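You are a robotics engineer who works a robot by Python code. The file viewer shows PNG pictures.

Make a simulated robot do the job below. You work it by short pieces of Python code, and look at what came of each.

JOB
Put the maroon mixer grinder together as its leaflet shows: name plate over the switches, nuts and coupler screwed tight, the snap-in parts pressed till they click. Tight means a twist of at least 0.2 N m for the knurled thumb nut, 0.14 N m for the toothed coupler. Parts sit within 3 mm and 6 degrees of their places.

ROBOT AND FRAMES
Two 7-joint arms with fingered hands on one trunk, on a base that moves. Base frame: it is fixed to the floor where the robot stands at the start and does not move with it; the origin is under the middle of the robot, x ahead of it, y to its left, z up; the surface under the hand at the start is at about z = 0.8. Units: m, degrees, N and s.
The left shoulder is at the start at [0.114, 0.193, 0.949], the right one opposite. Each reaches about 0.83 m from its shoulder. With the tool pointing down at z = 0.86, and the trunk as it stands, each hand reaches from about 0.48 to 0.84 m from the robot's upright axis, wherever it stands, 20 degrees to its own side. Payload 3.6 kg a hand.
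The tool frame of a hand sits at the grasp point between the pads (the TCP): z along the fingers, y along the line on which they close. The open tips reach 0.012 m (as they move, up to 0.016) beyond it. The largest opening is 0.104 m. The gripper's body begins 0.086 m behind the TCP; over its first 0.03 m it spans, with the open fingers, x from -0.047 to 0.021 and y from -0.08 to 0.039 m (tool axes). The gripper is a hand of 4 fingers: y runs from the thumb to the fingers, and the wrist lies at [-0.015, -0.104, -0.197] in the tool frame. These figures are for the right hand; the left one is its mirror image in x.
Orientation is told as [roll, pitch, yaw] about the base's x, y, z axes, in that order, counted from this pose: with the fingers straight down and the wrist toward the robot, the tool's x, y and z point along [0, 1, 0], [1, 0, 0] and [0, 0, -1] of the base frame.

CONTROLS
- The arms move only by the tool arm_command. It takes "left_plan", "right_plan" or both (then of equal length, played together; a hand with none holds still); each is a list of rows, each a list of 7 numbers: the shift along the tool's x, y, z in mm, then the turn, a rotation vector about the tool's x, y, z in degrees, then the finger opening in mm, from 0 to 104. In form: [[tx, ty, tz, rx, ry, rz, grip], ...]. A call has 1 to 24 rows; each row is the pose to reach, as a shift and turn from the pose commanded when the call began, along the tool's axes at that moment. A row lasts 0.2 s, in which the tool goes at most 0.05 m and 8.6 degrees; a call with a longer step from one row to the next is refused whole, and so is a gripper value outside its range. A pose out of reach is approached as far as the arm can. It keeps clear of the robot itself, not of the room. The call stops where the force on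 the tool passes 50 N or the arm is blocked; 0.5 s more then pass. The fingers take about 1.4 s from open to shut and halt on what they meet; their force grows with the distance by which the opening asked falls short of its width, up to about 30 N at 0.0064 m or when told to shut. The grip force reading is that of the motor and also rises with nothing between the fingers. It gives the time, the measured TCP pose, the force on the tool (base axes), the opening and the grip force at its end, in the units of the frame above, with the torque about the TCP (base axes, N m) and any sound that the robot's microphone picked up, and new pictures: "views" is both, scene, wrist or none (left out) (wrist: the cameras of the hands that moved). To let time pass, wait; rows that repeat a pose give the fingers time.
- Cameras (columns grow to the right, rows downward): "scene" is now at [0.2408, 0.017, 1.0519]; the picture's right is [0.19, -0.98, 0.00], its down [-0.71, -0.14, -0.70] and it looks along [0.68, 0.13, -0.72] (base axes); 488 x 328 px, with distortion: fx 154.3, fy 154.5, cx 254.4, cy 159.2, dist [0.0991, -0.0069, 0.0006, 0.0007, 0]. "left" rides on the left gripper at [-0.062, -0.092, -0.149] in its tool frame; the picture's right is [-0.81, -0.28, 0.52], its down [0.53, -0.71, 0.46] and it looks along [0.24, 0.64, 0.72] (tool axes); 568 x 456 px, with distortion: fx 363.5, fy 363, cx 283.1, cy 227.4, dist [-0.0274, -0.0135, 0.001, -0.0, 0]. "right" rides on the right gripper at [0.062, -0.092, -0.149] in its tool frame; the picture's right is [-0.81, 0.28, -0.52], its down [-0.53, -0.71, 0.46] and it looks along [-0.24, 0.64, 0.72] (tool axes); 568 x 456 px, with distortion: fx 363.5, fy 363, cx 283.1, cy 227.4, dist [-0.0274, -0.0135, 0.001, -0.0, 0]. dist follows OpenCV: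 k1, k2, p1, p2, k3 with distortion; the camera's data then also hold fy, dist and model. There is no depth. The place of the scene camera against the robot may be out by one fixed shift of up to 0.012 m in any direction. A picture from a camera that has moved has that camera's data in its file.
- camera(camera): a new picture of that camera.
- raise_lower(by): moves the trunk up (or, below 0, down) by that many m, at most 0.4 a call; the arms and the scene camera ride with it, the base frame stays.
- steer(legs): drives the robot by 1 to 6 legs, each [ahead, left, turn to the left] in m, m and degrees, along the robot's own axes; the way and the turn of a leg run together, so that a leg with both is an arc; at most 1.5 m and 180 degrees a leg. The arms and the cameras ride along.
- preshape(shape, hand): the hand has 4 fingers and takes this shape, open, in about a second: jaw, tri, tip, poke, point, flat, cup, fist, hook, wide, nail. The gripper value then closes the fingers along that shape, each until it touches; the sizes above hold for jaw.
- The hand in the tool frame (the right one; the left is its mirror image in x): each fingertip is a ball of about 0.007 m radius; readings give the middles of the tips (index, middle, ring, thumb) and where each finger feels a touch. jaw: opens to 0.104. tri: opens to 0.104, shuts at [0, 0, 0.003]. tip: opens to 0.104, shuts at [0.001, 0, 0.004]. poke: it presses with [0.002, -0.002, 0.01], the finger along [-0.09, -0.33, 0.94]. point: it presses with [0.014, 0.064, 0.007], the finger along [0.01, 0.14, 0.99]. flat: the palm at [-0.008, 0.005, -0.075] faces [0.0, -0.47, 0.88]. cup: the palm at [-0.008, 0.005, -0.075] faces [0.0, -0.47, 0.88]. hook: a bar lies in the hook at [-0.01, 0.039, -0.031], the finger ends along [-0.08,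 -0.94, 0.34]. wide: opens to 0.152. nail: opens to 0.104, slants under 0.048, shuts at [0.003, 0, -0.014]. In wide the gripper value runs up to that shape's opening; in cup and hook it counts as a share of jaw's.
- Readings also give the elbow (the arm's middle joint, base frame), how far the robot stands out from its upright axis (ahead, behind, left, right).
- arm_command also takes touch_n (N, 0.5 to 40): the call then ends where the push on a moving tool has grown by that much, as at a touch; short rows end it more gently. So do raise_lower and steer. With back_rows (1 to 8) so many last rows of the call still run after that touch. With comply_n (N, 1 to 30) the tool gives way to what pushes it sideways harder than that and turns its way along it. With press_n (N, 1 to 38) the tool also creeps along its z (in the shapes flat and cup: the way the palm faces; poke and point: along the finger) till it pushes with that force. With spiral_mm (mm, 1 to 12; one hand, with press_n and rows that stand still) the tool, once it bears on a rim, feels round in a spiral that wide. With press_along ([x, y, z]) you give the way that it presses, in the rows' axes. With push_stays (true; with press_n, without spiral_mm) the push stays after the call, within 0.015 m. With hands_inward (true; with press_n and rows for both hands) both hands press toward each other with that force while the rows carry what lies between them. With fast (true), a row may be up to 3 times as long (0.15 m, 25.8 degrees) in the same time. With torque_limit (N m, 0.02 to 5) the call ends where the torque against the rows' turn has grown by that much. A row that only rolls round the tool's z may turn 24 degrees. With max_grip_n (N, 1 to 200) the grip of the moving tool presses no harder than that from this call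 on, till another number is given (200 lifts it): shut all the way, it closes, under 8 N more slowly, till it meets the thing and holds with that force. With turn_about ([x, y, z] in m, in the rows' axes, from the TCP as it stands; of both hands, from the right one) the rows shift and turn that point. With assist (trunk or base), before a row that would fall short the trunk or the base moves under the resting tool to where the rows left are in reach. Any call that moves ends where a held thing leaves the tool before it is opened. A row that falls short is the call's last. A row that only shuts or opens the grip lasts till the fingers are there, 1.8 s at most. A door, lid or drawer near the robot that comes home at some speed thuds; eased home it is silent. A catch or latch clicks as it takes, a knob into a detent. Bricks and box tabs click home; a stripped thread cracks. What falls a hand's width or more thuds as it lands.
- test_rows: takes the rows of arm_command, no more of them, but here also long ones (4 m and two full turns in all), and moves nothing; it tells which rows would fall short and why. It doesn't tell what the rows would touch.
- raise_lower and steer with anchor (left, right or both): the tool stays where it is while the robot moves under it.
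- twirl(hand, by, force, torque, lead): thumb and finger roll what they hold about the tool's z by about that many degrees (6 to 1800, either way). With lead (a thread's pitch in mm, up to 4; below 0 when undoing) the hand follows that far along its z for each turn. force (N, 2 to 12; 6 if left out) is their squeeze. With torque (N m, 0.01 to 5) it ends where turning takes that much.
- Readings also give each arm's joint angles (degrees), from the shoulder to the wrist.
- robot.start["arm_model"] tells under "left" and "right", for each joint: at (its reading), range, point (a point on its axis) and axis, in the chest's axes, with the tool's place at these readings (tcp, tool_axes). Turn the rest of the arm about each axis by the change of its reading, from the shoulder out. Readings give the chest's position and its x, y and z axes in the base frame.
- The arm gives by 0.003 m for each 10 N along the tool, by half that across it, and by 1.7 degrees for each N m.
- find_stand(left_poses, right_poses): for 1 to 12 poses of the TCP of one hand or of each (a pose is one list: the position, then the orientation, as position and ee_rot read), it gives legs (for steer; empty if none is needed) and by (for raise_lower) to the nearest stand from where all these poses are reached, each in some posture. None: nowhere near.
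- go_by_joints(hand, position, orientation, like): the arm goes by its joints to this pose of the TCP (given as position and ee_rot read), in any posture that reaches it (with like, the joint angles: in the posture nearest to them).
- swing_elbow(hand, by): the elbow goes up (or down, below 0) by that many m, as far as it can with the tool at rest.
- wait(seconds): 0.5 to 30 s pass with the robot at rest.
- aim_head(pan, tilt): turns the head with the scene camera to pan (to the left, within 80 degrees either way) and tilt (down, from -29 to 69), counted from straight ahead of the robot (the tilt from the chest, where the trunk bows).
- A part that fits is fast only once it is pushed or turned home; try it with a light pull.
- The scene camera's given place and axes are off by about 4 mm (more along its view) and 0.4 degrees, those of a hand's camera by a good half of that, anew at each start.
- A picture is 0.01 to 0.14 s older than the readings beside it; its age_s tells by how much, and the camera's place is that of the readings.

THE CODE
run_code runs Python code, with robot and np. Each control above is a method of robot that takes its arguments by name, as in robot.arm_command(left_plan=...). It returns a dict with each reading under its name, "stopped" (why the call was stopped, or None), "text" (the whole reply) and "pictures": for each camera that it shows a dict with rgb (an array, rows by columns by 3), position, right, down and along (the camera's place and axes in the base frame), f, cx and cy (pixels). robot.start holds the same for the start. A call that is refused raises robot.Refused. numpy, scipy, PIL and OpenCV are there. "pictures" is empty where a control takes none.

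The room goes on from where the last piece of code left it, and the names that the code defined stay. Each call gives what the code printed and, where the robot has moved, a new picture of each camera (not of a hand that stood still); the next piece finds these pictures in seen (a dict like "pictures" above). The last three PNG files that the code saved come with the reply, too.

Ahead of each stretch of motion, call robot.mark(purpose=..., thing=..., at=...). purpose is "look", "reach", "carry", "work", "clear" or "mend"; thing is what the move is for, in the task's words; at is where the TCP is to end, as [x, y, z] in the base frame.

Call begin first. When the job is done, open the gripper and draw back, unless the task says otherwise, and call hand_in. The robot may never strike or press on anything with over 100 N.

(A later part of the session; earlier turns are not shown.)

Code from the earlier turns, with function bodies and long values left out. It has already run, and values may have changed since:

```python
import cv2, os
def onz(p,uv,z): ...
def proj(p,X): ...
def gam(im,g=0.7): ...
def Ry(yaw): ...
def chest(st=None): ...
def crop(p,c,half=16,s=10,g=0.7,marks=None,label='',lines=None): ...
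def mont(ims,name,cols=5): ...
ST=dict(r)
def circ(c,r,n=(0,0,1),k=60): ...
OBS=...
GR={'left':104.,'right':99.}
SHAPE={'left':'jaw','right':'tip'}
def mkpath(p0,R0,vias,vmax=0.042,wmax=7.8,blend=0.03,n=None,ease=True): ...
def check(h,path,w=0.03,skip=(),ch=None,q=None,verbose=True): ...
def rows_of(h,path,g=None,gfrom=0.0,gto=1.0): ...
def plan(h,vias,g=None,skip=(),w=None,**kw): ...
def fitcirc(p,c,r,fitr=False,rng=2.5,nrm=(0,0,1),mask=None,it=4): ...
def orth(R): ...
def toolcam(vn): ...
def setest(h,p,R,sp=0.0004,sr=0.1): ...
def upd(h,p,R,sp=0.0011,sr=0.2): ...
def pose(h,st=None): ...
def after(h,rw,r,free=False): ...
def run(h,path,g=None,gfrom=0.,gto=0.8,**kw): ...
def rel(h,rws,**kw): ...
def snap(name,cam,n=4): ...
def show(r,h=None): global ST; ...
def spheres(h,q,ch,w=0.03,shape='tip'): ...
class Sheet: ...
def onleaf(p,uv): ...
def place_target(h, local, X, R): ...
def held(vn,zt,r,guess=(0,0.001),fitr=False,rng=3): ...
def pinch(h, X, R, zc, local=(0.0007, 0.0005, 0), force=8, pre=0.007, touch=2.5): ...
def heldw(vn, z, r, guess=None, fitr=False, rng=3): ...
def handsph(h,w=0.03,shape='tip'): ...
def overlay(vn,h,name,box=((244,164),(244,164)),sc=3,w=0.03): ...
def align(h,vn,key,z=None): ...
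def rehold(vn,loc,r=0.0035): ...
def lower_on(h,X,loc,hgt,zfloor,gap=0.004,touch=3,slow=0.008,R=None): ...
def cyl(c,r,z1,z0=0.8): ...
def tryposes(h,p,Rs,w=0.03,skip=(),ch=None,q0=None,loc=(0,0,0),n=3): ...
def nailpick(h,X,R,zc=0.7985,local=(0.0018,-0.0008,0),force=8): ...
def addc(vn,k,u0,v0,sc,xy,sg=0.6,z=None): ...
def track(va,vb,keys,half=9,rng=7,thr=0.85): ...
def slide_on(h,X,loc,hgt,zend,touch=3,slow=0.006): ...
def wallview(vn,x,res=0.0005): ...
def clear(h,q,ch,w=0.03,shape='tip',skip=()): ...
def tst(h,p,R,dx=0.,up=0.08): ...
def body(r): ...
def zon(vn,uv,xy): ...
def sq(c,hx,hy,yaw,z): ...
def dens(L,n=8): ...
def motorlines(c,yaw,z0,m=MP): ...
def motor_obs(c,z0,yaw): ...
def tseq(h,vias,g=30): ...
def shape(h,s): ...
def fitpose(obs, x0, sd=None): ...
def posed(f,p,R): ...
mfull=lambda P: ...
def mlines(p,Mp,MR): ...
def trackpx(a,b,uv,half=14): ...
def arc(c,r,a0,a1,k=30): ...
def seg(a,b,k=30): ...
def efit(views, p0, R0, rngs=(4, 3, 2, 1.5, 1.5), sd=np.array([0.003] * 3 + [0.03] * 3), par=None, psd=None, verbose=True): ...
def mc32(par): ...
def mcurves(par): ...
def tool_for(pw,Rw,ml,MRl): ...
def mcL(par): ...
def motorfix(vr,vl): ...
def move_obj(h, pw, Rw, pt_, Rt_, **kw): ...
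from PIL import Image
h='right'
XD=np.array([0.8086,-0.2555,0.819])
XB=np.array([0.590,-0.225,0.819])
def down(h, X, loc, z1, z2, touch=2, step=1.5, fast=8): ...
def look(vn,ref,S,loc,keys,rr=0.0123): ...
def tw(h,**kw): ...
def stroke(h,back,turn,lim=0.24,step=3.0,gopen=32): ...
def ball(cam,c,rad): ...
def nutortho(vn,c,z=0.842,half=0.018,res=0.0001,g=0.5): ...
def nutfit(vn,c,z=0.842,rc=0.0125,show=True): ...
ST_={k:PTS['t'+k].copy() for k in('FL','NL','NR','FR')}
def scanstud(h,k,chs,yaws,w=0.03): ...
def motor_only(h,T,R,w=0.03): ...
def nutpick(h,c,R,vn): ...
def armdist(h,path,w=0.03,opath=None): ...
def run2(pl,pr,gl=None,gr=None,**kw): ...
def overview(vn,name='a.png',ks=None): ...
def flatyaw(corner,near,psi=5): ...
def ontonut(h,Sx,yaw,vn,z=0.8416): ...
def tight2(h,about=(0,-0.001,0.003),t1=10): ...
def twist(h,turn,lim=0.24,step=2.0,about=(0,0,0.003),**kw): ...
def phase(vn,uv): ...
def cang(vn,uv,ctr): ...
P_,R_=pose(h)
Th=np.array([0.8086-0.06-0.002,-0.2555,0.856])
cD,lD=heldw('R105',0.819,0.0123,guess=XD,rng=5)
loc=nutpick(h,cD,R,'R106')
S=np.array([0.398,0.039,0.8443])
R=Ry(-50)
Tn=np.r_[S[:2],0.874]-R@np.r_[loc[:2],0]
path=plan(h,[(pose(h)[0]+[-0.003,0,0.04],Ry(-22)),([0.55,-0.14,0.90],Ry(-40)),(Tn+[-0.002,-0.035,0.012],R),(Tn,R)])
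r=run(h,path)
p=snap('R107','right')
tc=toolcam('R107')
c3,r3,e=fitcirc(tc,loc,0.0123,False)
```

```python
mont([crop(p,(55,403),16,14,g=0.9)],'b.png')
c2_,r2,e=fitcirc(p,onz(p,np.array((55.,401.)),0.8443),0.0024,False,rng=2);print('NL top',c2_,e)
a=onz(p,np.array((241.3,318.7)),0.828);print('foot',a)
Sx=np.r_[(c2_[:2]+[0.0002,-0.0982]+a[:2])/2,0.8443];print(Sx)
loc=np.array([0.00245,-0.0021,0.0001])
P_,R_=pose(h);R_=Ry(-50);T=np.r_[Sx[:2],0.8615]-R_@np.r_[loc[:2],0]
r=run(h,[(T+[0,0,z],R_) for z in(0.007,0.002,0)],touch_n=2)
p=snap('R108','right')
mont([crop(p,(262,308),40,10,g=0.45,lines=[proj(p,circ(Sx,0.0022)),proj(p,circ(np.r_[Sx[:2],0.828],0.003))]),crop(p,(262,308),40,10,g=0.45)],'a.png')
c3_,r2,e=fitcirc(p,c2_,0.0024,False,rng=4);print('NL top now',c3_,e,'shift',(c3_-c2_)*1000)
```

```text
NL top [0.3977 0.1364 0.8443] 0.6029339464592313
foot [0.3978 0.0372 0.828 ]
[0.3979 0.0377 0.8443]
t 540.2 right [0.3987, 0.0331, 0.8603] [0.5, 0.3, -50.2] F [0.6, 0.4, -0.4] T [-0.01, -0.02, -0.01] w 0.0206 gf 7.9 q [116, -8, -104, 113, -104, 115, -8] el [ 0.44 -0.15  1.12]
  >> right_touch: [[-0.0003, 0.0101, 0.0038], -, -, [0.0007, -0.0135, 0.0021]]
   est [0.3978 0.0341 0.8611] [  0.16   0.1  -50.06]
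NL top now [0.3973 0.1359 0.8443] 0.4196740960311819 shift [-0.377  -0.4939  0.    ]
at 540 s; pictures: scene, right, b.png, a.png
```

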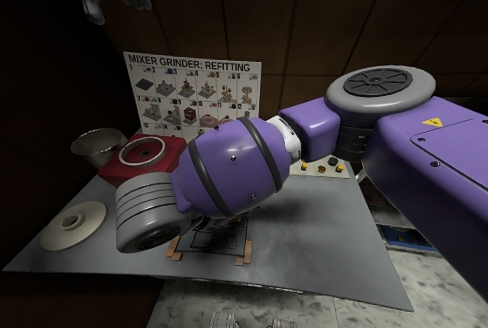

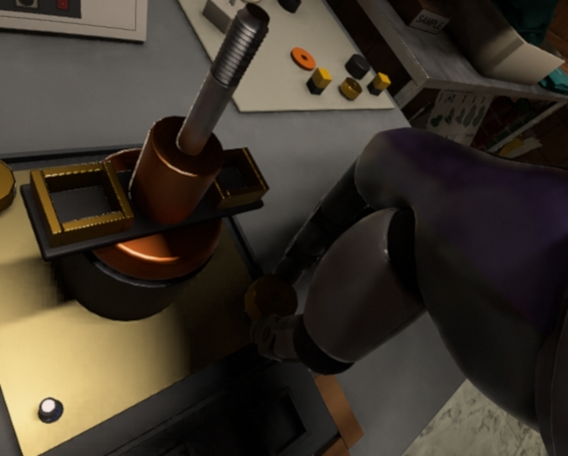

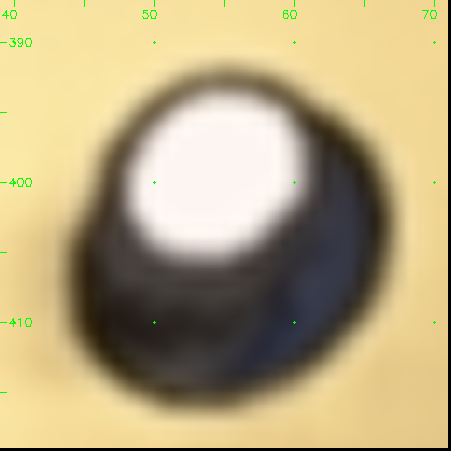

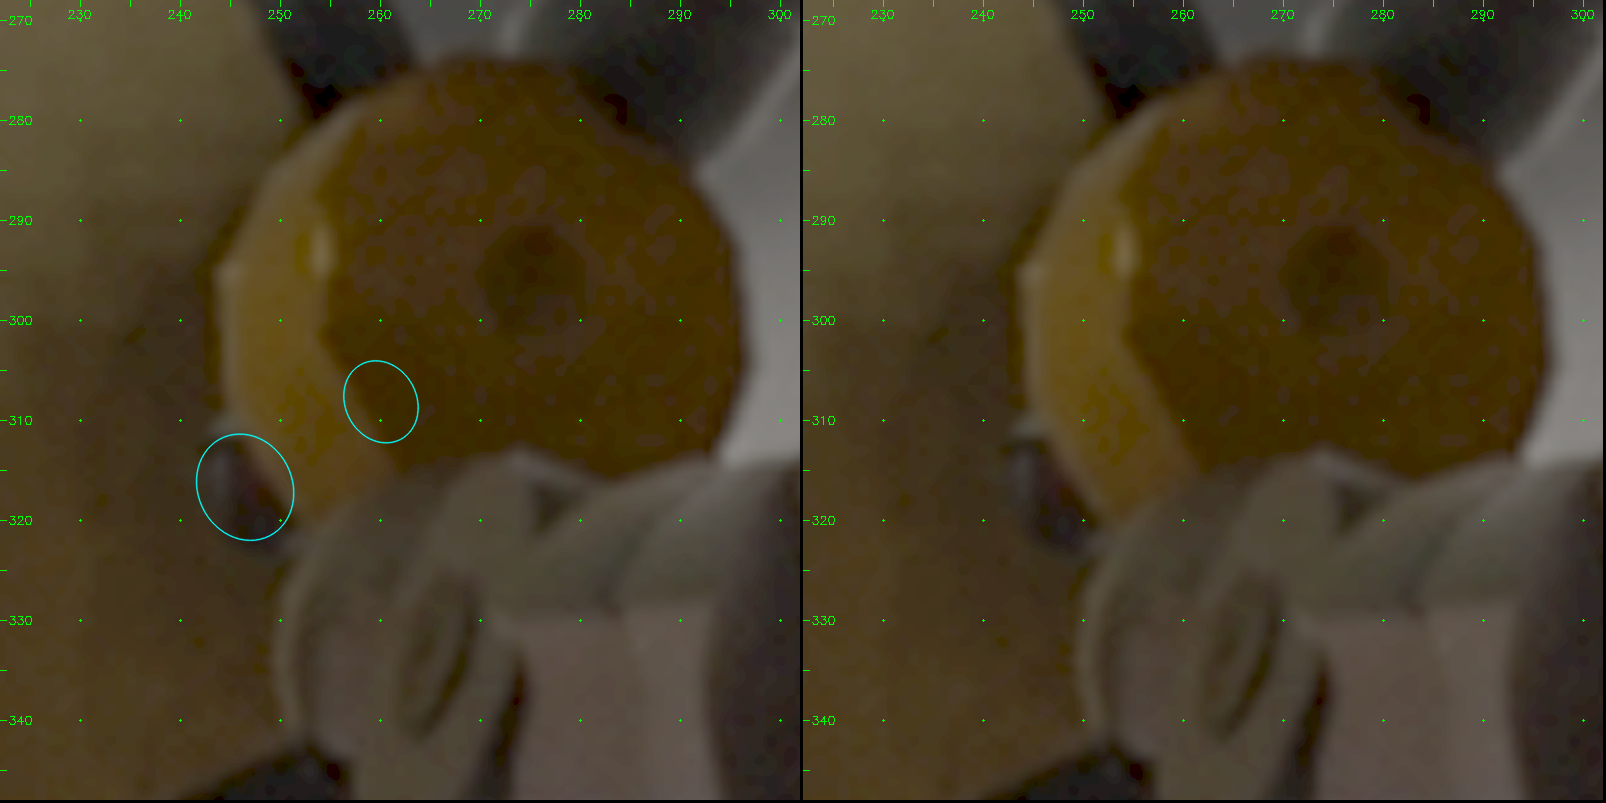

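```python
g=GR[h]
r=rel(h,[[-0.6,-0.4,0,0,0,0,g]]*19,press_n=2.5)
p=snap('R109','right')
mont([crop(p,(272,300),40,10,g=0.45,lines=[proj(p,circ(Sx,0.0022))])],'a.png')
```

```text
t 544.2 right [0.397, 0.0349, 0.848] [0.5, 0.2, -50.2] F [-2.3, 1.4, 2.5] T [-0.03, -0.06, -0.01] w 0.0129 gf 8.1 q [115, -8, -106, 112, -106, 114, -8] el [ 0.44 -0.15  1.11]
  >> right_touch: [[0.0004, 0.0096, 0.0047], -, -, [0.0001, -0.0136, 0.0034]]
   est [0.397  0.0349 0.848 ] [  0.5   0.2 -50.2]
at 544 s; pictures: scene, right, a.png
```

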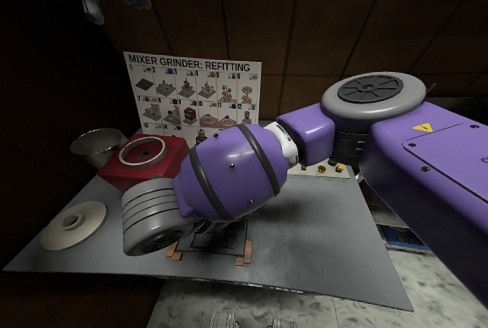

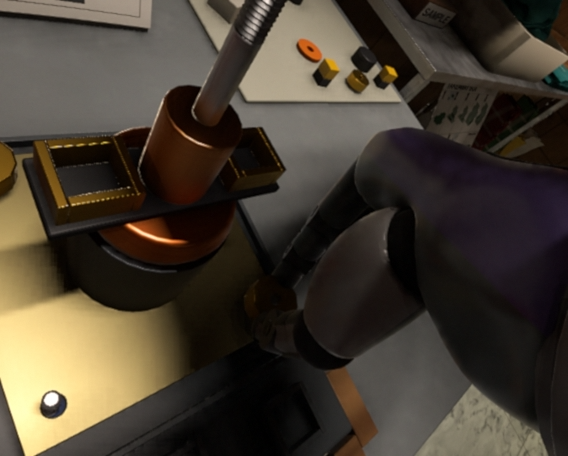

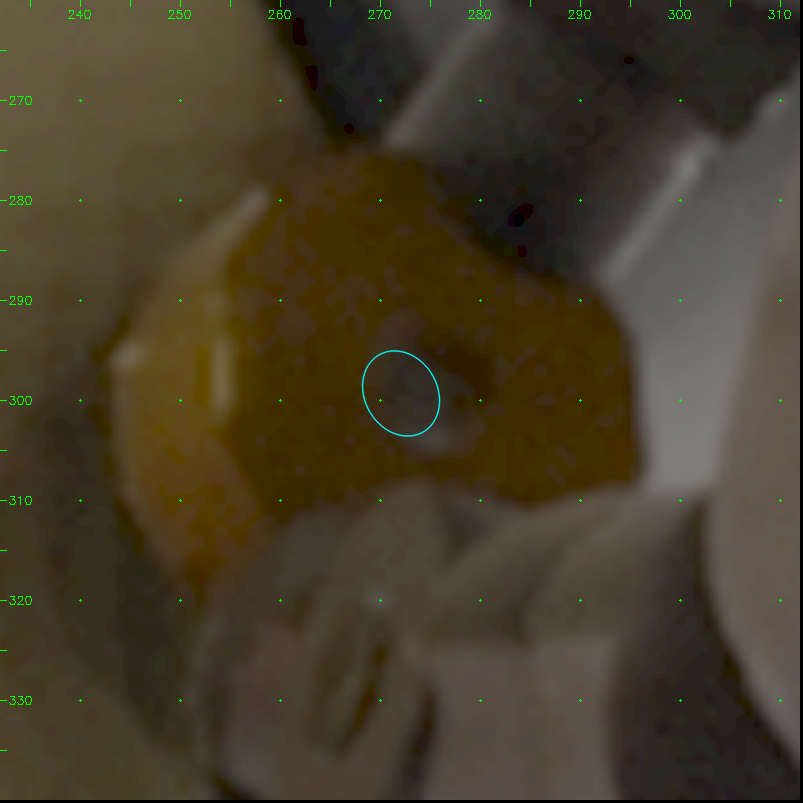

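```python
robot.mark(purpose='work',thing='knurled thumb nut',at=[0.3977,0.0375,0.842])
tc=toolcam('R109');P_,R_=pose(h);X=onz(tc,np.array((273.3,300.3)),P_[2]-0.8443);print(X*1000)
r=rel(h,[[0,0,0,0,0,0,29],[X[0]*1000-0.3,X[1]*1000+0.3,1.2,0,0,0,29],[X[0]*1000-0.3,X[1]*1000+0.3,2.2,0,0,0,29]])
r=tw(h,by=1080,force=6,lead=1.2)
p=snap('R110','right')
mont([crop(p,(280,295),40,10,g=0.45,marks=[proj(tc,np.array([0.0,0,-0.002]))])],'a.png')
```

```text
[ 1.5839 -2.1617  3.8902]
t 546.1 right [0.397, 0.036, 0.8463] [0.5, 0.2, -50.2] F [0.6, 0.2, 0.2] T [0.02, 0.0, 0.0] w 0.027 gf 0.1 q [114, -8, -106, 111, -107, 115, -9] el [ 0.44 -0.15  1.11]
   est [0.3971 0.0366 0.8461] [  0.49   0.15 -50.22]
t 603.5 right [0.3977, 0.0358, 0.8411] [0.5, 0.2, -50.2] F [-1.0, -0.2, -0.7] T [0.04, 0.03, -0.01] w 0.0241 gf 0.2 q [114, -8, -106, 111, -107, 115, -9] el [ 0.44 -0.15  1.1 ]
  >> fingers rolled: 1082.0
  >> strokes: 28
[[0.0071, 0.0173, 0.004], [-0.0073, -0.0028, -0.0498], [-0.0243, -0.0058, -0.0597], [-0.0076, -0.0211, 0.0028]]
at 604 s; pictures: scene, right, a.png
```

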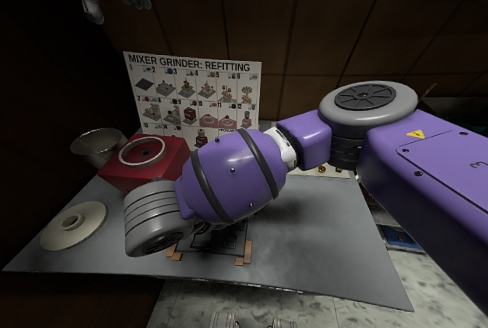

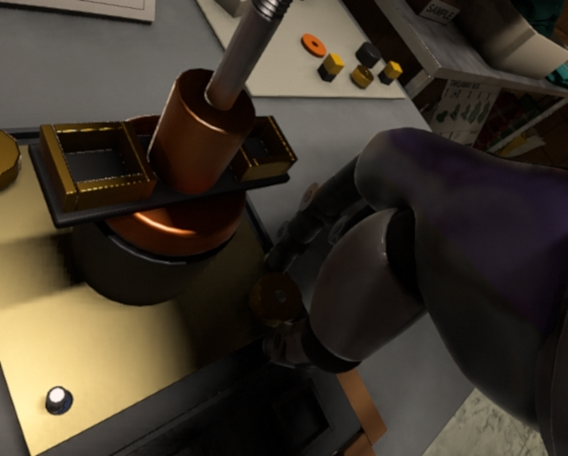

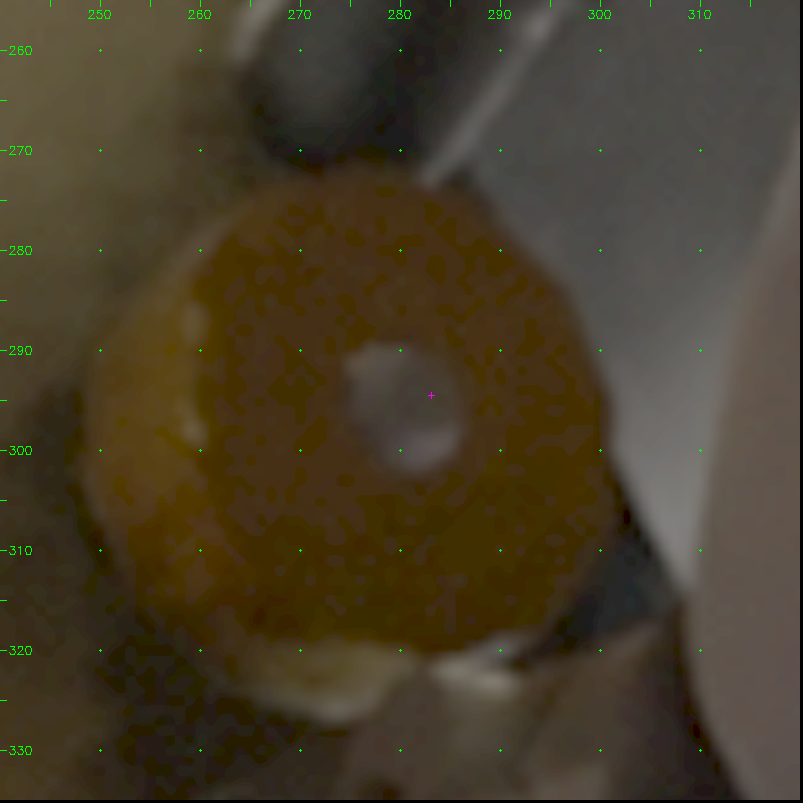

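```python
r=tw(h,by=500,force=9)
p=snap('R111','right')
mont([crop(p,(280,295),40,10,g=0.45,marks=[proj(tc,np.array([0.0,0,-0.0027]))])],'a.png')
```

```text
STOP: it turns too hard, or the strokes slip, at about 0.23 N m
t 616.6 right [0.3977, 0.0358, 0.8407] [0.5, 0.2, -50.2] F [-0.4, -0.6, -0.6] T [0.0, -0.06, 0.0] w 0.0269 gf 0.1 q [114, -8, -106, 111, -107, 114, -9] el [ 0.44 -0.15  1.1 ]
  >> fingers rolled: 205.0
  >> strokes: 5
  >> stopped: it turns too hard, or the strokes slip, at about 0.23 N m
[[0.0002, 0.0173, 0.0036], [-0.0084, -0.0026, -0.0509], [-0.0243, -0.0058, -0.0597], [0.0009, -0.0222, 0.0026]]
at 617 s; pictures: scene, a.png
```

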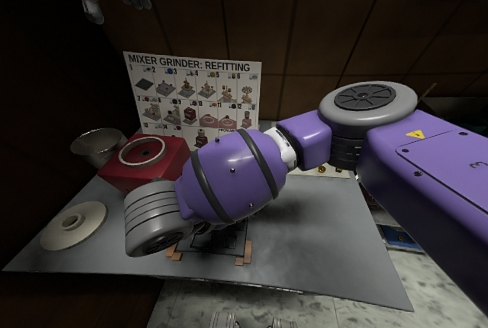

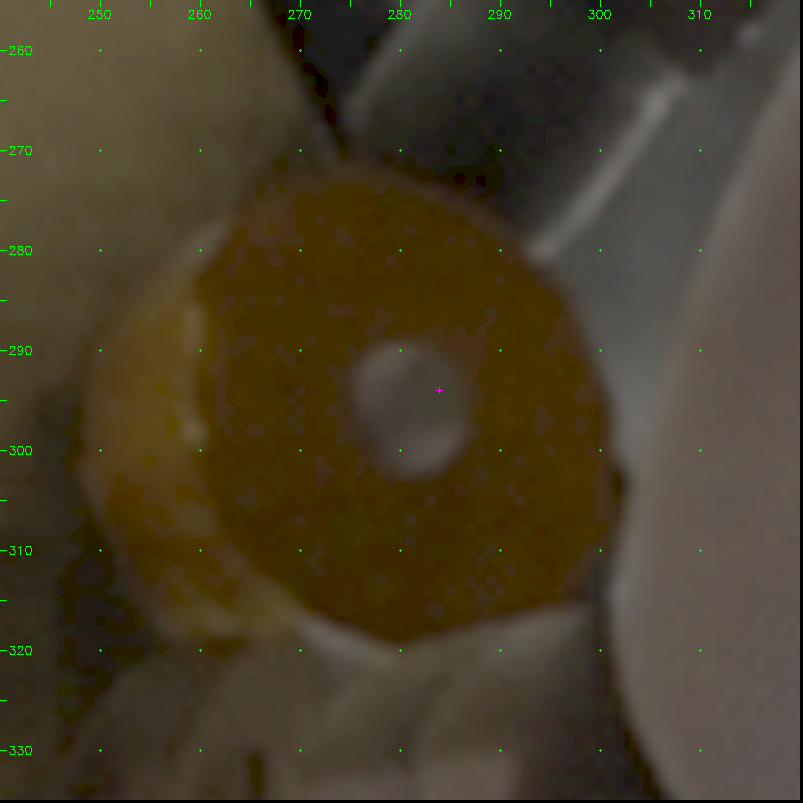

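```python
print(phase('R111',(283,295)),cang('R111',(259.2,299),(280.7,296.3)),cang('R111',(259.3,284.5),(280.7,296.3)))
```

```text
R111 angle 15 [ 0.69 -0.03  0.05] [np.float64(1.225), np.float64(1.249), np.float64(1.23), np.float64(1.266), np.float64(1.274), np.float64(1.278), np.float64(1.248), np.float64(1.22), np.float64(1.215), np.float64(1.224)]
(array([0.3975, 0.0372, 0.8443]), 15, np.float64(-50.284755813255444), np.float64(-9.715244186744556)) (np.float64(6.3), np.float64(12.4)) (np.float64(2.1), np.float64(12.6))
at 617 s; pictures: none, as the robot has not moved
```

```python
def finaltwist(h,pre,dx=0,dy=0,turn=20,lim=0.24):
    sg=1
    rel(h,[[dx/2,dy/2,-0.3,0,0,pre/2,29],[dx,dy,-0.5,0,0,pre,29]])
    r=rel(h,[[0,0,0,0,0,0,0]],max_grip_n=16);print(r[h+'_fingertips'][0],r[h+'_fingertips'][3])
    return twist(h,turn,lim,4.0,about=(0.0,-0.001,0.003),max_grip_n=24)
r=finaltwist(h,11.5,0.1,0.0)
p=snap('R112','right')
mont([crop(p,(280,295),40,10,g=0.45,marks=[proj(tc,np.array([0.0,0,-0.0027]))])],'a.png')
```

```text
t 617.5 right [0.3977, 0.0365, 0.8415] [0.3, 0.3, -61.7] F [0.3, -0.5, -0.4] T [0.02, 0.0, -0.01] w 0.0304 gf 0.0 q [114, -10, -105, 106, -101, 115, 0] el [ 0.44 -0.14  1.1 ]
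   est [0.3978 0.0361 0.8413] [  0.39   0.28 -61.75]
t 618.6 right [0.3964, 0.0357, 0.8423] [0.2, 0.3, -61.7] F [-0.9, -1.2, 0.1] T [0.0, 0.01, -0.02] w 0.0185 gf 16.0 q [113, -10, -105, 106, -101, 115, -1] el [ 0.44 -0.14  1.1 ]
  >> right_touch: [[0.002, 0.0108, 0.0037], -, -, [-0.0002, -0.0137, 0.0036]]
   est [0.3975 0.036  0.8415] [  0.34   0.28 -61.74]
[0.0011, 0.0153, 0.0039] [0.0005, -0.0194, 0.0035]
t 620.1 right [0.397, 0.0365, 0.8413] [0.5, 0.0, -81.4] F [2.0, 0.1, 0.1] T [0.0, -0.02, 0.08] w 0.015 gf 24.1 q [112, -10, -104, 98, -92, 115, 13] el [ 0.44 -0.14  1.1 ]
  >> right_touch: [[0.0009, 0.0094, 0.004], -, -, [-0.0032, -0.014, 0.003]]
   est [0.3974 0.0361 0.8415] [  0.39   0.19 -81.63]
[0.0011, 0.0136, 0.0043] [-0.004, -0.0183, 0.0027]
at 620 s; pictures: scene, right, a.png
```

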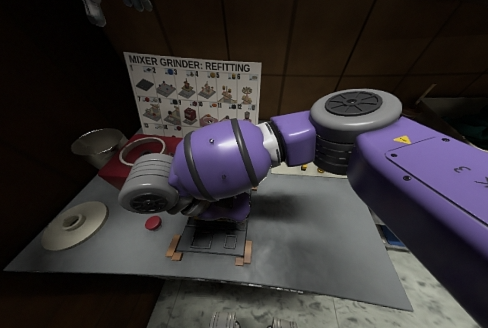

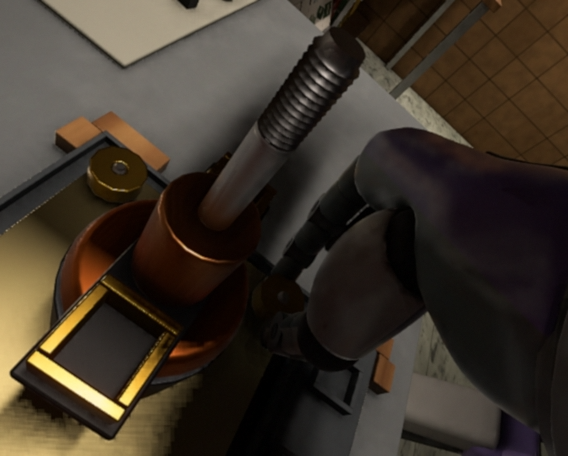

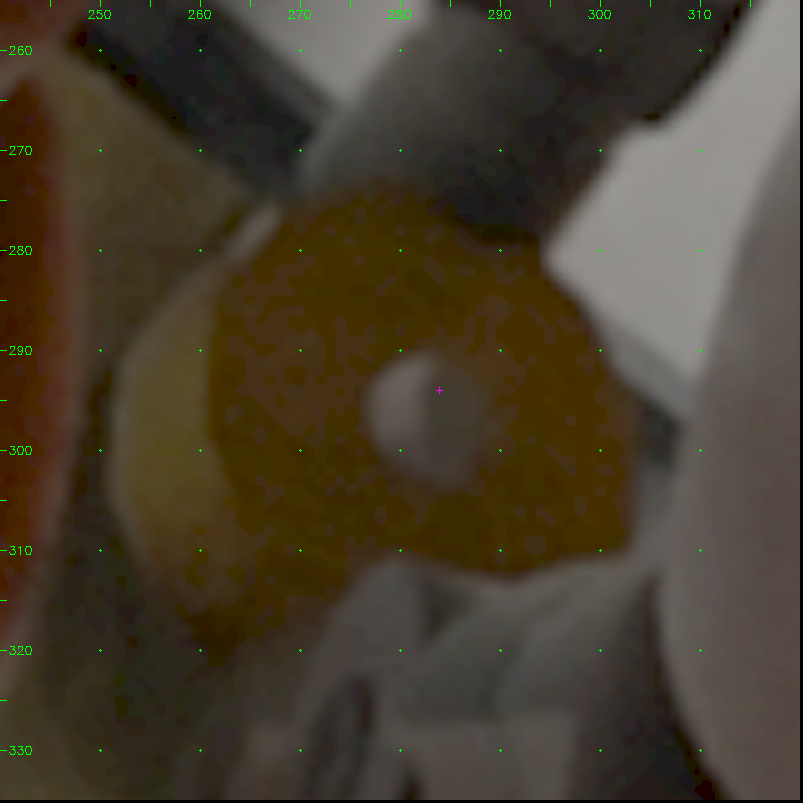

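```python
print(phase('R112',(285.3,296.3)))
for y in(-82,-90,-97,-104): print(y,motor_only('right',np.r_[Sx[:2],0.8415],Ry(y),0.02)[0][1:16],tseq(h,[(pose(h)[0],Ry(y))]))
```

```text
R112 angle 9 [ 0.17 -0.14  0.16] [np.float64(1.12), np.float64(1.143), np.float64(1.164), np.float64(1.166), np.float64(1.143), np.float64(1.117), np.float64(1.104), np.float64(1.116), np.float64(1.116), np.float64(1.132)]
(array([0.3964, 0.0369, 0.8443]), 9, np.float64(-81.58506599313242), np.float64(-14.414934006867583))
-82 [0.041 0.032 0.071 0.003 0.018 0.016 0.032 0.029 0.035 0.067 0.029 0.046 0.054 0.038 0.053] 1 rows: every row is in reach
-90 [0.041 0.036 0.072 0.003 0.014 0.012 0.031 0.022 0.027 0.059 0.024 0.046 0.054 0.037 0.05 ] 1 rows: every row is in reach
-97 [0.041 0.039 0.073 0.003 0.011 0.009 0.03  0.016 0.02  0.053 0.022 0.045 0.054 0.036 0.048] 1 rows: every row is in reach
-104 [0.041 0.041 0.073 0.003 0.009 0.007 0.028 0.01  0.013 0.047 0.023 0.045 0.054 0.036 0.045] 2 rows: every row is in reach
at 620 s; pictures: scene
```

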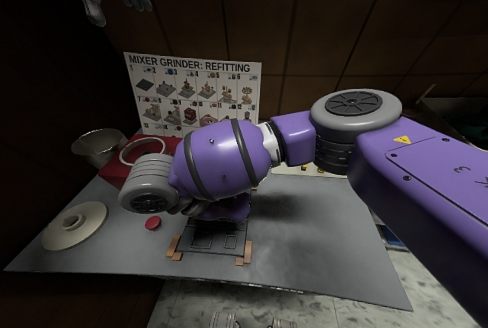

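```python
r=twist(h,18,0.18,9.0,about=(0.0,-0.001,0.003),max_grip_n=26)
p=snap('R113','right')
mont([crop(p,(280,295),40,10,g=0.45,marks=[proj(tc,np.array([0.0,0,-0.0027]))])],'a.png')
```

```text
t 621.2 right [0.3968, 0.0362, 0.8414] [0.3, -0.1, -99.5] F [0.7, -1.9, -0.3] T [-0.04, -0.02, 0.24] w 0.0137 gf 26.0 q [109, -10, -101, 92, -86, 116, 25] el [ 0.44 -0.14  1.09]
  >> right_touch: [[0.0002, 0.0104, 0.004], -, -, [-0.0038, -0.0125, 0.002]]
   est [0.3974 0.0363 0.8415] [  0.37   0.09 -99.56]
[0.0011, 0.0136, 0.0043] [-0.0059, -0.0175, 0.002]
at 621 s; pictures: scene, right, a.png
```

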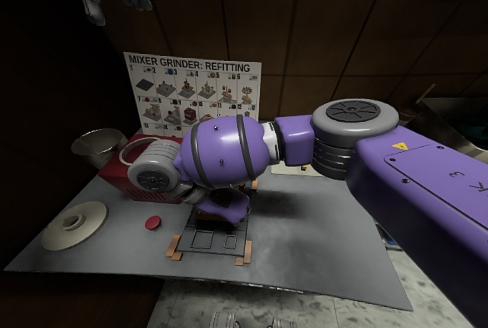

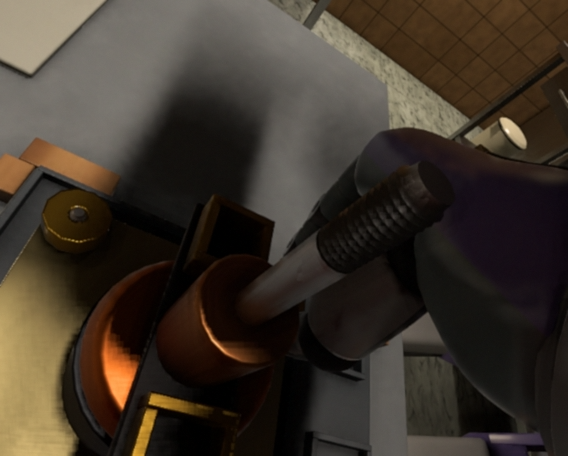

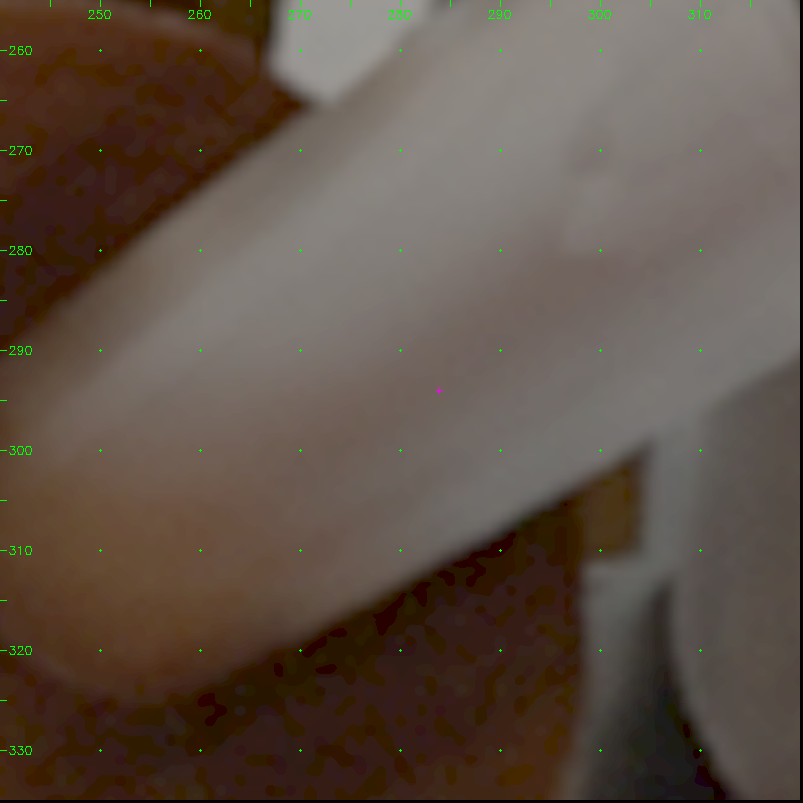

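```python
r=twist(h,3,0.05,1.0,about=(0.0,-0.001,0.003))
```

```text
t 622.1 right [0.3963, 0.0364, 0.841] [0.4, -0.1, -102.0] F [-1.2, 0.7, 0.4] T [-0.02, -0.04, 0.29] w 0.0143 gf 26.3 q [109, -10, -100, 91, -85, 116, 27] el [ 0.44 -0.14  1.09]
  >> right_touch: [[0.0005, 0.0115, 0.0041], -, -, [-0.0022, -0.0132, 0.0032]]
   est [0.3975 0.0365 0.8413] [   0.37    0.02 -102.42]
[0.001, 0.0135, 0.0037] [-0.003, -0.0178, 0.0029]
at 622 s; pictures: scene
```

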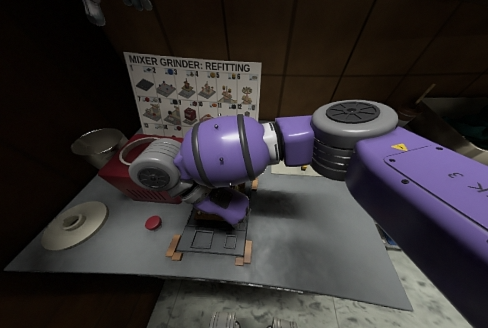

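```python
OBS['nNR']=cyl(ST_['NR'][:2],0.0125,0.8443,0.828)
SHAPE['left']='tip';GRl=GR['left']
for y in(40,60,80): print(y,tseq('left',[(np.array([0.397,0.17,0.95]),Ry(y)),(np.array([0.397,0.137,0.8415]),Ry(y))]))
P_,R_=pose(h);PL,RL=pose('left')
pr=mkpath(P_,R_,[(P_+[-0.001,-0.001,0.03],Ry(-96)),(np.array([0.40,-0.05,0.92]),Ry(-65)),(np.array([0.50,-0.30,0.98]),Ry(-30)),(np.array([0.56,-0.44,1.02]),Ry(-20))],blend=0.02)
n=max(len(pr),20)
pr=mkpath(P_,R_,[(P_+[-0.001,-0.001,0.03],Ry(-96)),(np.array([0.40,-0.05,0.92]),Ry(-65)),(np.array([0.50,-0.30,0.98]),Ry(-30)),(np.array([0.56,-0.44,1.02]),Ry(-20))],blend=0.02,n=n)
print(len(pr));check('right',pr,0.035)
Hl=np.array([0.590+0.055,-0.225,0.875])
pl_=[(PL,RL)]*3+mkpath(PL,RL,[(np.array([0.66,-0.05,1.06]),Ry(-15)),(Hl+[0,0.02,0.04],Ry(-25)),(Hl,Ry(-25))],n=n-3)
check('left',pl_,0.04);print(armdist('right',pr,0.035,pl_))
SHAPE['left']='jaw'
```

```text
40 6 rows: left hand would fall short: row 3, 4, 5, 6 (row 3: the arm would meet the other arm; short by 0.057 m and 8.0 degrees; the last pose is in reach with the trunk moved by 0.05 m; with assist the robot looks for a place from which the rows are in reach)
60 6 rows: left hand would fall short: row 3, 4, 5, 6 (row 3: the arm would meet the other arm; short by 0.057 m and 11.0 degrees; the last pose is in reach with the trunk moved by 0.1 m; with assist the robot looks for a place from which the rows are in reach)
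80 6 rows: left hand would fall short: row 3, 4, 5, 6 (row 3: the arm would meet the other arm; short by 0.053 m and 14.0 degrees; the last pose is in reach with the trunk moved by 0.15 m; with assist the robot looks for a place from which the rows are in reach)
20
check right 20 rows; unreach [] clear [(0.004, 'nNR', 'row0', 's4'), (0.008, 'motor', 'row0', 's5'), (0.073, 'table', 'row0', 's1')] q [ 147.   85. -106.  113. -111.   75. -130.]
check left 20 rows; unreach [] clear [(0.049, 'nB', 'row19', 's4'), (0.052, 'b1', 'row19', 's4'), (0.055, 'knob', 'row19', 's0')] q [106.  -7. -84.  64.  46. -66.  52.]
[(np.float64(0.131), 26, 22), (np.float64(0.123), 26, 22), (np.float64(0.13), 26, 22), (np.float64(0.132), 25, 4), (np.float64(0.129), 25, 4), (np.float64(0.13), 25, 5), (np.float64(0.131), 25, 5), (np.float64(0.129), 11, 5), (np.float64(0.12), 25, 11), (np.float64(0.108), 25, 11), (np.float64(0.102), 25, 11), (np.float64(0.101), 25, 11), (np.float64(0.091), 11, 11), (np.float64(0.075), 11, 11), (np.float64(0.067), 11, 11), (np.float64(0.068), 11, 11), (np.float64(0.081), 11, 11), (np.float64(0.105), 11, 11), (np.float64(0.132), 11, 11), (np.float64(0.145), 11, 11)]
at 622 s; pictures: scene
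```

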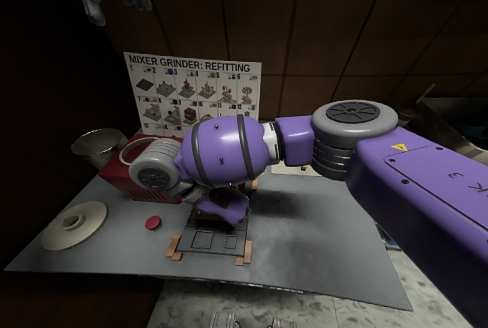

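```python
robot.mark(purpose='clear',thing='knurled thumb nut',at=[0.397,0.036,0.872])
rel(h,[[0,0,0,0,0,0,35]])
robot.mark(purpose='reach',thing='knurled thumb nut',at=[0.590,-0.225,0.8186])
shape('left','tip')
t=robot.test_rows(left_plan=[list(map(float,x)) for x in rows_of('left',pl_,38,0.,0.8)],right_plan=[list(map(float,x)) for x in rows_of('right',pr,35,0.,0.8)]);print(t['text'][:300])
if 'every row' in t['text']:
    r=run2(pl_,pr,38,35)
    r=robot.steer(legs=[[-0.055,0,0]]);body(r)
    p=snap('L14','left');cB,lB=heldw('L14',0.819,0.0123,guess=XB,rng=5)
    mont([crop(p,proj(p,cB),40,8,lines=[proj(p,circ(cB,0.0123)),proj(p,circ(cB,0.0033))])],'a.png')
```

```text
t 623.6 right [0.3966, 0.0362, 0.8409] [0.3, -0.2, -102.4] F [-0.4, 0.3, -0.3] T [0.0, 0.0, -0.01] w 0.0358 gf 0.0 q [109, -10, -100, 91, -85, 115, 27] el [ 0.44 -0.14  1.08]
   est [0.3973 0.0364 0.8413] [   0.36   -0.02 -102.42]
t 624.5 left [0.5793, 0.2095, 1.1957] [-0.1, 0.0, 0.1] F [-0.1, 0.1, 0.0] T [0.0, 0.0, 0.01] w 0.1033 gf 0.2 q [131, 53, -57, 103, 78, -105, 44] el [0.34 0.39 1.2 ]
[[0.0003, 0.0586, 0.0032], [0.0096, -0.0042, -0.0454], [0.0247, -0.008, -0.0506], [0.0, -0.0587, 0.0018]]
every row is in reach
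left fingertips at the last pose, as now bent (base frame): [[0.698, -0.249, 0.874], [0.646, -0.215, 0.923], [0.649, -0.199, 0.928], [0.592, -0.2, 0.875]]
right fingertips at the last pose, as now bent (base frame): [[0.58, -0.45, 1.015], [0.55, -0.448, 1.066], [0.542, -0.463, 
t 629.0 left [0.6435, -0.2259, 0.8746] [0.2, -0.1, -24.7] F [0.4, 0.2, -1.2] T [0.0, 0.01, 0.0] w 0.0371 gf 0.1 q [108, -7, -87, 65, 48, -65, 54] el [0.44 0.1  1.08]
t 629.0 right [0.5587, -0.4429, 1.0184] [0.2, 0.1, -20.3] F [0.5, -0.4, -0.3] T [0.0, -0.01, 0.0] w 0.0354 gf 0.1 q [153, 85, -112, 113, -111, 75, -130] el [ 0.19 -0.53  1.17]
t 630.5 left [0.591, -0.2268, 0.876] [0.2, -0.2, -24.8] F [-0.7, 0.4, -0.5] T [0.0, -0.01, 0.0] w 0.0372 gf 0.0 q [108, -7, -87, 65, 48, -65, 54] el [0.38 0.1  1.09]
t 630.5 right [0.5025, -0.4437, 1.0182] [0.2, -0.1, -20.5] F [-0.1, 0.7, 0.0] T [-0.01, 0.0, -0.04] w 0.0354 gf 0.1 q [153, 85, -112, 113, -111, 75, -129] el [ 0.14 -0.53  1.17]
[0.0106, -0.0291, -0.0] [0.067, -0.0301, 1.1558] [0.631, 0.264, 0.26, 0.566] [-0.38, 0.157]
world [ 0.5909 -0.2255  0.819 ] in tool [ 0.93 -0.48 57.22] r 12.30 e 0.41
at 630 s; pictures: scene, right, left, a.png
```

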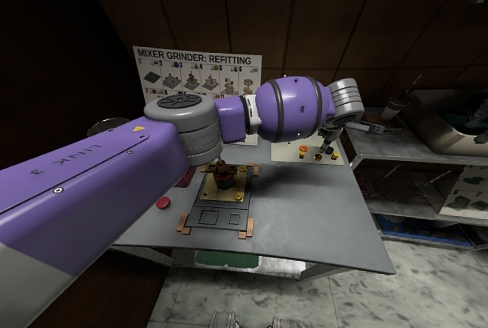

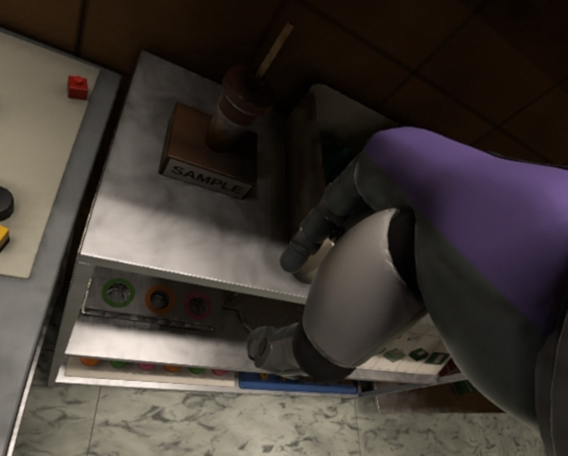

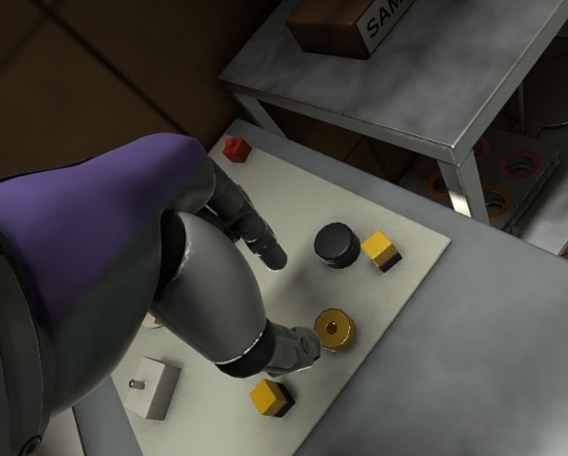

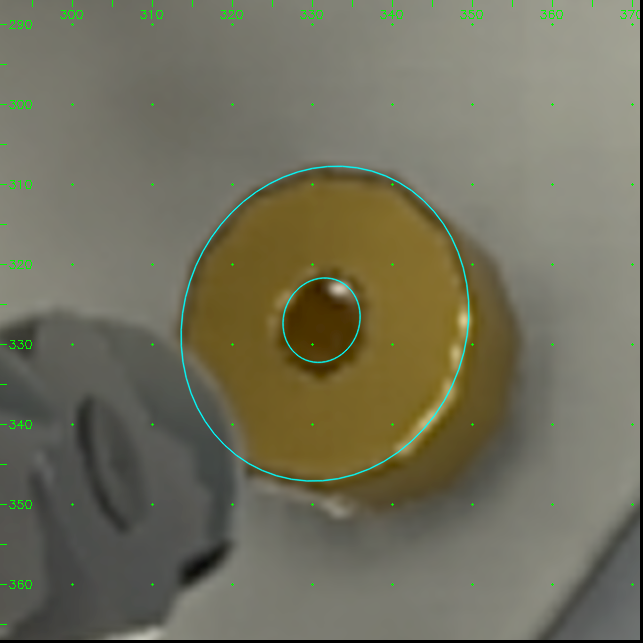

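```python
h='left';R=Ry(-25)
d=motor_only(h,np.r_[cB[:2],0.8186],R,0.038);print(d)
tryposes(h,np.r_[cB[:2],0.8186],[-25],w=0.038,skip=('nB',),n=5)
ps=snap('S19','scene');q=np.array(ST['left_joint angles'],float);a,rr=spheres(h,q,chest(),0.038,'tip')
o=gam(cv2.resize(ps['rgb'],None,fx=3,fy=3,interpolation=cv2.INTER_CUBIC),0.7).copy()
for c_,r_ in zip(a,rr):
    if (c_-ps['position'])@ps['along']>r_+0.02:
        L=ball(ps,c_,r_)*3+1
        if np.abs(L).max()<3000: cv2.polylines(o,[np.round(L).astype(np.int32)],False,(0,255,255),1)
Image.fromarray(o).save('a.png')
```

```text
(array([0.278, 0.285, 0.289, 0.26 , 0.241, 0.232, 0.231, 0.234, 0.223, 0.211, 0.202, 0.279, 0.269, 0.255, 0.253, 0.239, 0.059, 0.056, 0.065, 0.092,
       0.13 , 0.167, 0.233, 0.172, 0.114, 0.229, 0.215]), np.float64(0.131))
-25 err 0 0 [(0.015, 'knob', 0), (0.031, 'b2', 1), (0.035, 'table', 1), (0.036, 'b1', 15), (0.038, 'wa', 0)] [103.  -8. -90.  60.  45. -59.  54.]
at 630 s; pictures: a.png
```

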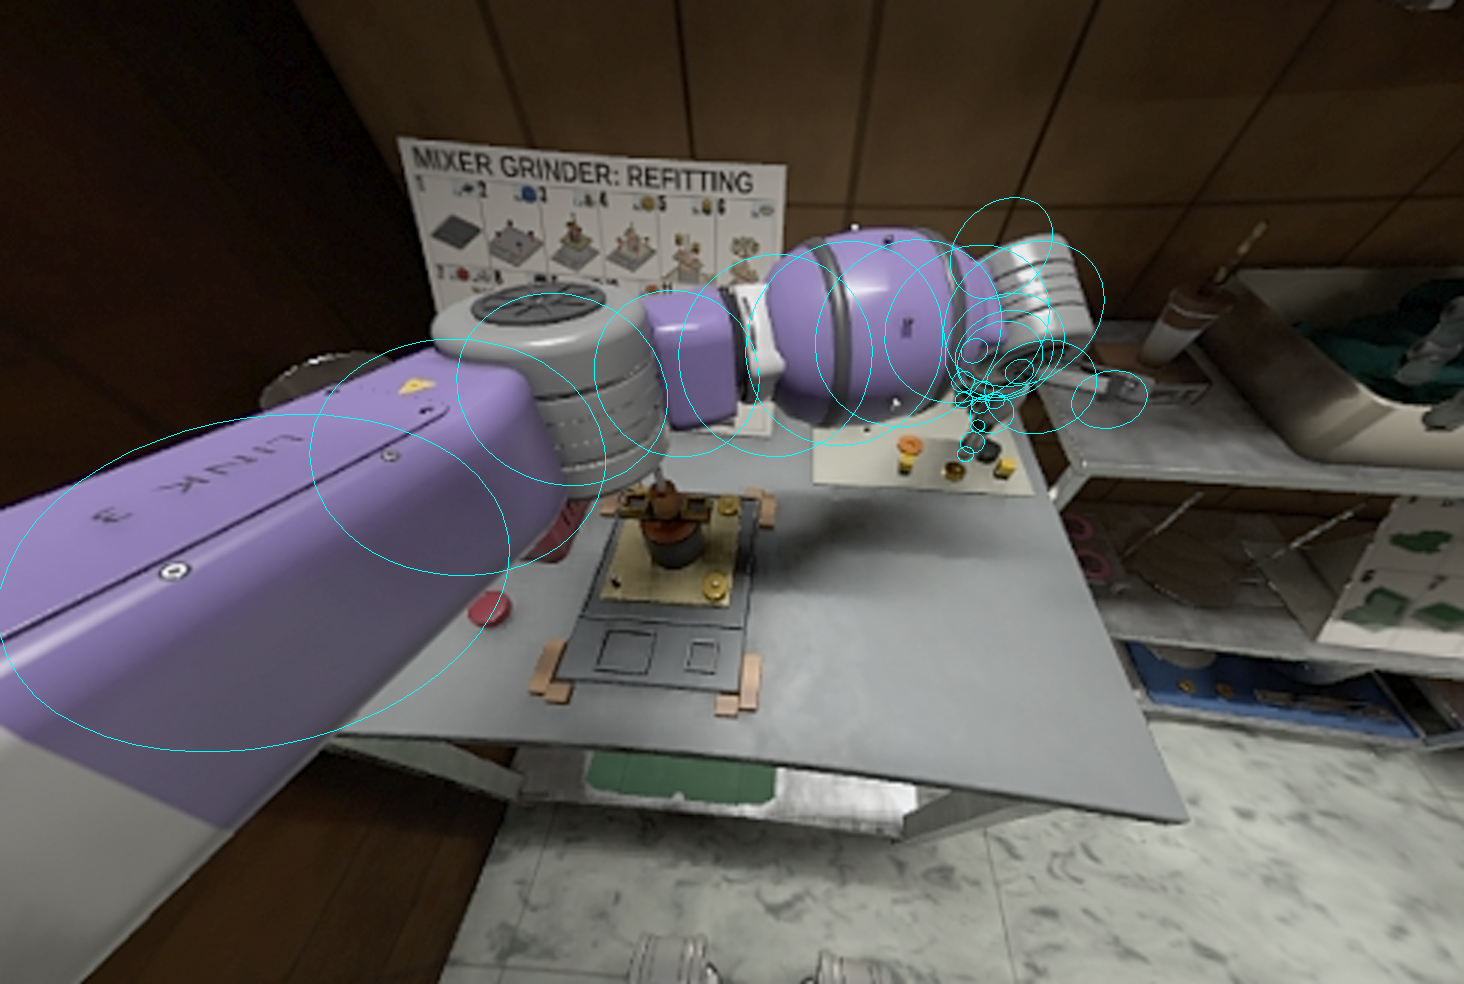

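```python
c=(cB+XB)/2
T=c-R@np.array([-0.0006,0.0004,0]);T[2]=0.8186
run(h,[(T+[0,0,z],R) for z in(0.043,0.025)])
run(h,[(T+[0,0,z],R) for z in(0.014,0.006,0.002,0)],touch_n=3)
r=rel(h,[[0,0,0,0,0,0,0]],max_grip_n=8);print(r[h+'_fingertips'])
p=snap('L15',h);cw,loc=heldw('L15',0.819,0.0123,guess=c)
mont([crop(p,proj(p,cw),40,8,lines=[proj(p,circ(cw,0.0123)),proj(p,circ(cw,0.0033))])],'a.png')
OBS.pop('nB',None)
S=np.array([0.397,0.136,0.8443]);R=Ry(78);Tn=np.r_[S[:2],0.874]-R@np.r_[loc[:2],0]
path=plan(h,[(pose(h)[0]+[0,0,0.06],Ry(-25)),([0.50,-0.12,0.99],Ry(0)),([0.37,0.02,1.02],Ry(35)),([0.365,0.15,0.97],Ry(70)),(Tn+[-0.008,0.008,0.025],R),(Tn,R)])
for y in(85,78,65,50,40): print(y,motor_only(h,np.r_[S[:2],0.8415],Ry(y),0.02)[0][1:16],motor_only(h,np.r_[S[:2],0.8415],Ry(y),0.02)[1])
```

```text
t 631.3 left [0.5909, -0.225, 0.8431] [0.2, -0.2, -24.9] F [-0.4, -0.3, 0.0] T [0.0, -0.01, -0.01] w 0.0372 gf 0.0 q [105, -8, -88, 63, 46, -62, 54] el [0.38 0.09 1.07]
   est [ 0.5905 -0.2247  0.8434] [  0.07  -0.07 -24.97]
t 632.8 left [0.5886, -0.2265, 0.8179] [-0.1, 0.3, -25.3] F [0.0, -0.1, -0.1] T [0.01, 0.0, -0.01] w 0.0372 gf 0.1 q [102, -8, -89, 60, 44, -59, 53] el [0.37 0.09 1.05]
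   est [ 0.5899 -0.2251  0.8184] [ -0.03   0.08 -25.08]
t 634.3 left [0.5886, -0.2266, 0.818] [-0.1, 0.3, -25.3] F [-0.1, -0.5, 0.5] T [0.01, -0.01, 0.0] w 0.0224 gf 8.1 q [102, -8, -89, 60, 44, -59, 53] el [0.37 0.09 1.05]
  >> left_touch: [[-0.0003, 0.0123, 0.0047], -, -, [-0.0025, -0.012, 0.0019]]
   est [ 0.5896 -0.2254  0.8183] [ -0.04   0.13 -25.13]
[[-0.0005, 0.0158, 0.0037], [0.0085, -0.0052, -0.0513], [0.0253, -0.0074, -0.0605], [0.0002, -0.0181, 0.0024]]
world [ 0.5918 -0.2261  0.819 ] in tool [ 0.18  2.28 -0.64] r 12.30 e 0.56
check left 19 rows; unreach [] clear [(0.022, 'motor', 'row18', 's5'), (0.025, 'knob', 'row0', 's0'), (0.034, 'b2', 'row0', 's0')] q [ 119.   35. -105.  129.   75. -115.  172.]
every row is in reach
85 [0.039 0.03  0.066 0.003 0.013 0.011 0.026 0.02  0.026 0.06  0.027 0.045 0.052 0.032 0.048] 0.036
78 [0.038 0.028 0.069 0.003 0.019 0.019 0.033 0.033 0.041 0.073 0.036 0.045 0.053 0.038 0.052] 0.041
65 [0.035 0.022 0.066 0.003 0.025 0.027 0.034 0.043 0.053 0.085 0.05  0.041 0.053 0.038 0.055] 0.042
50 [0.027 0.015 0.061 0.003 0.028 0.036 0.035 0.053 0.066 0.098 0.067 0.035 0.055 0.038 0.055] 0.042
40 [0.022 0.01  0.057 0.003 0.029 0.042 0.035 0.06  0.073 0.107 0.078 0.03  0.052 0.038 0.054] 0.036
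at 634 s; pictures: scene, left, a.png
```

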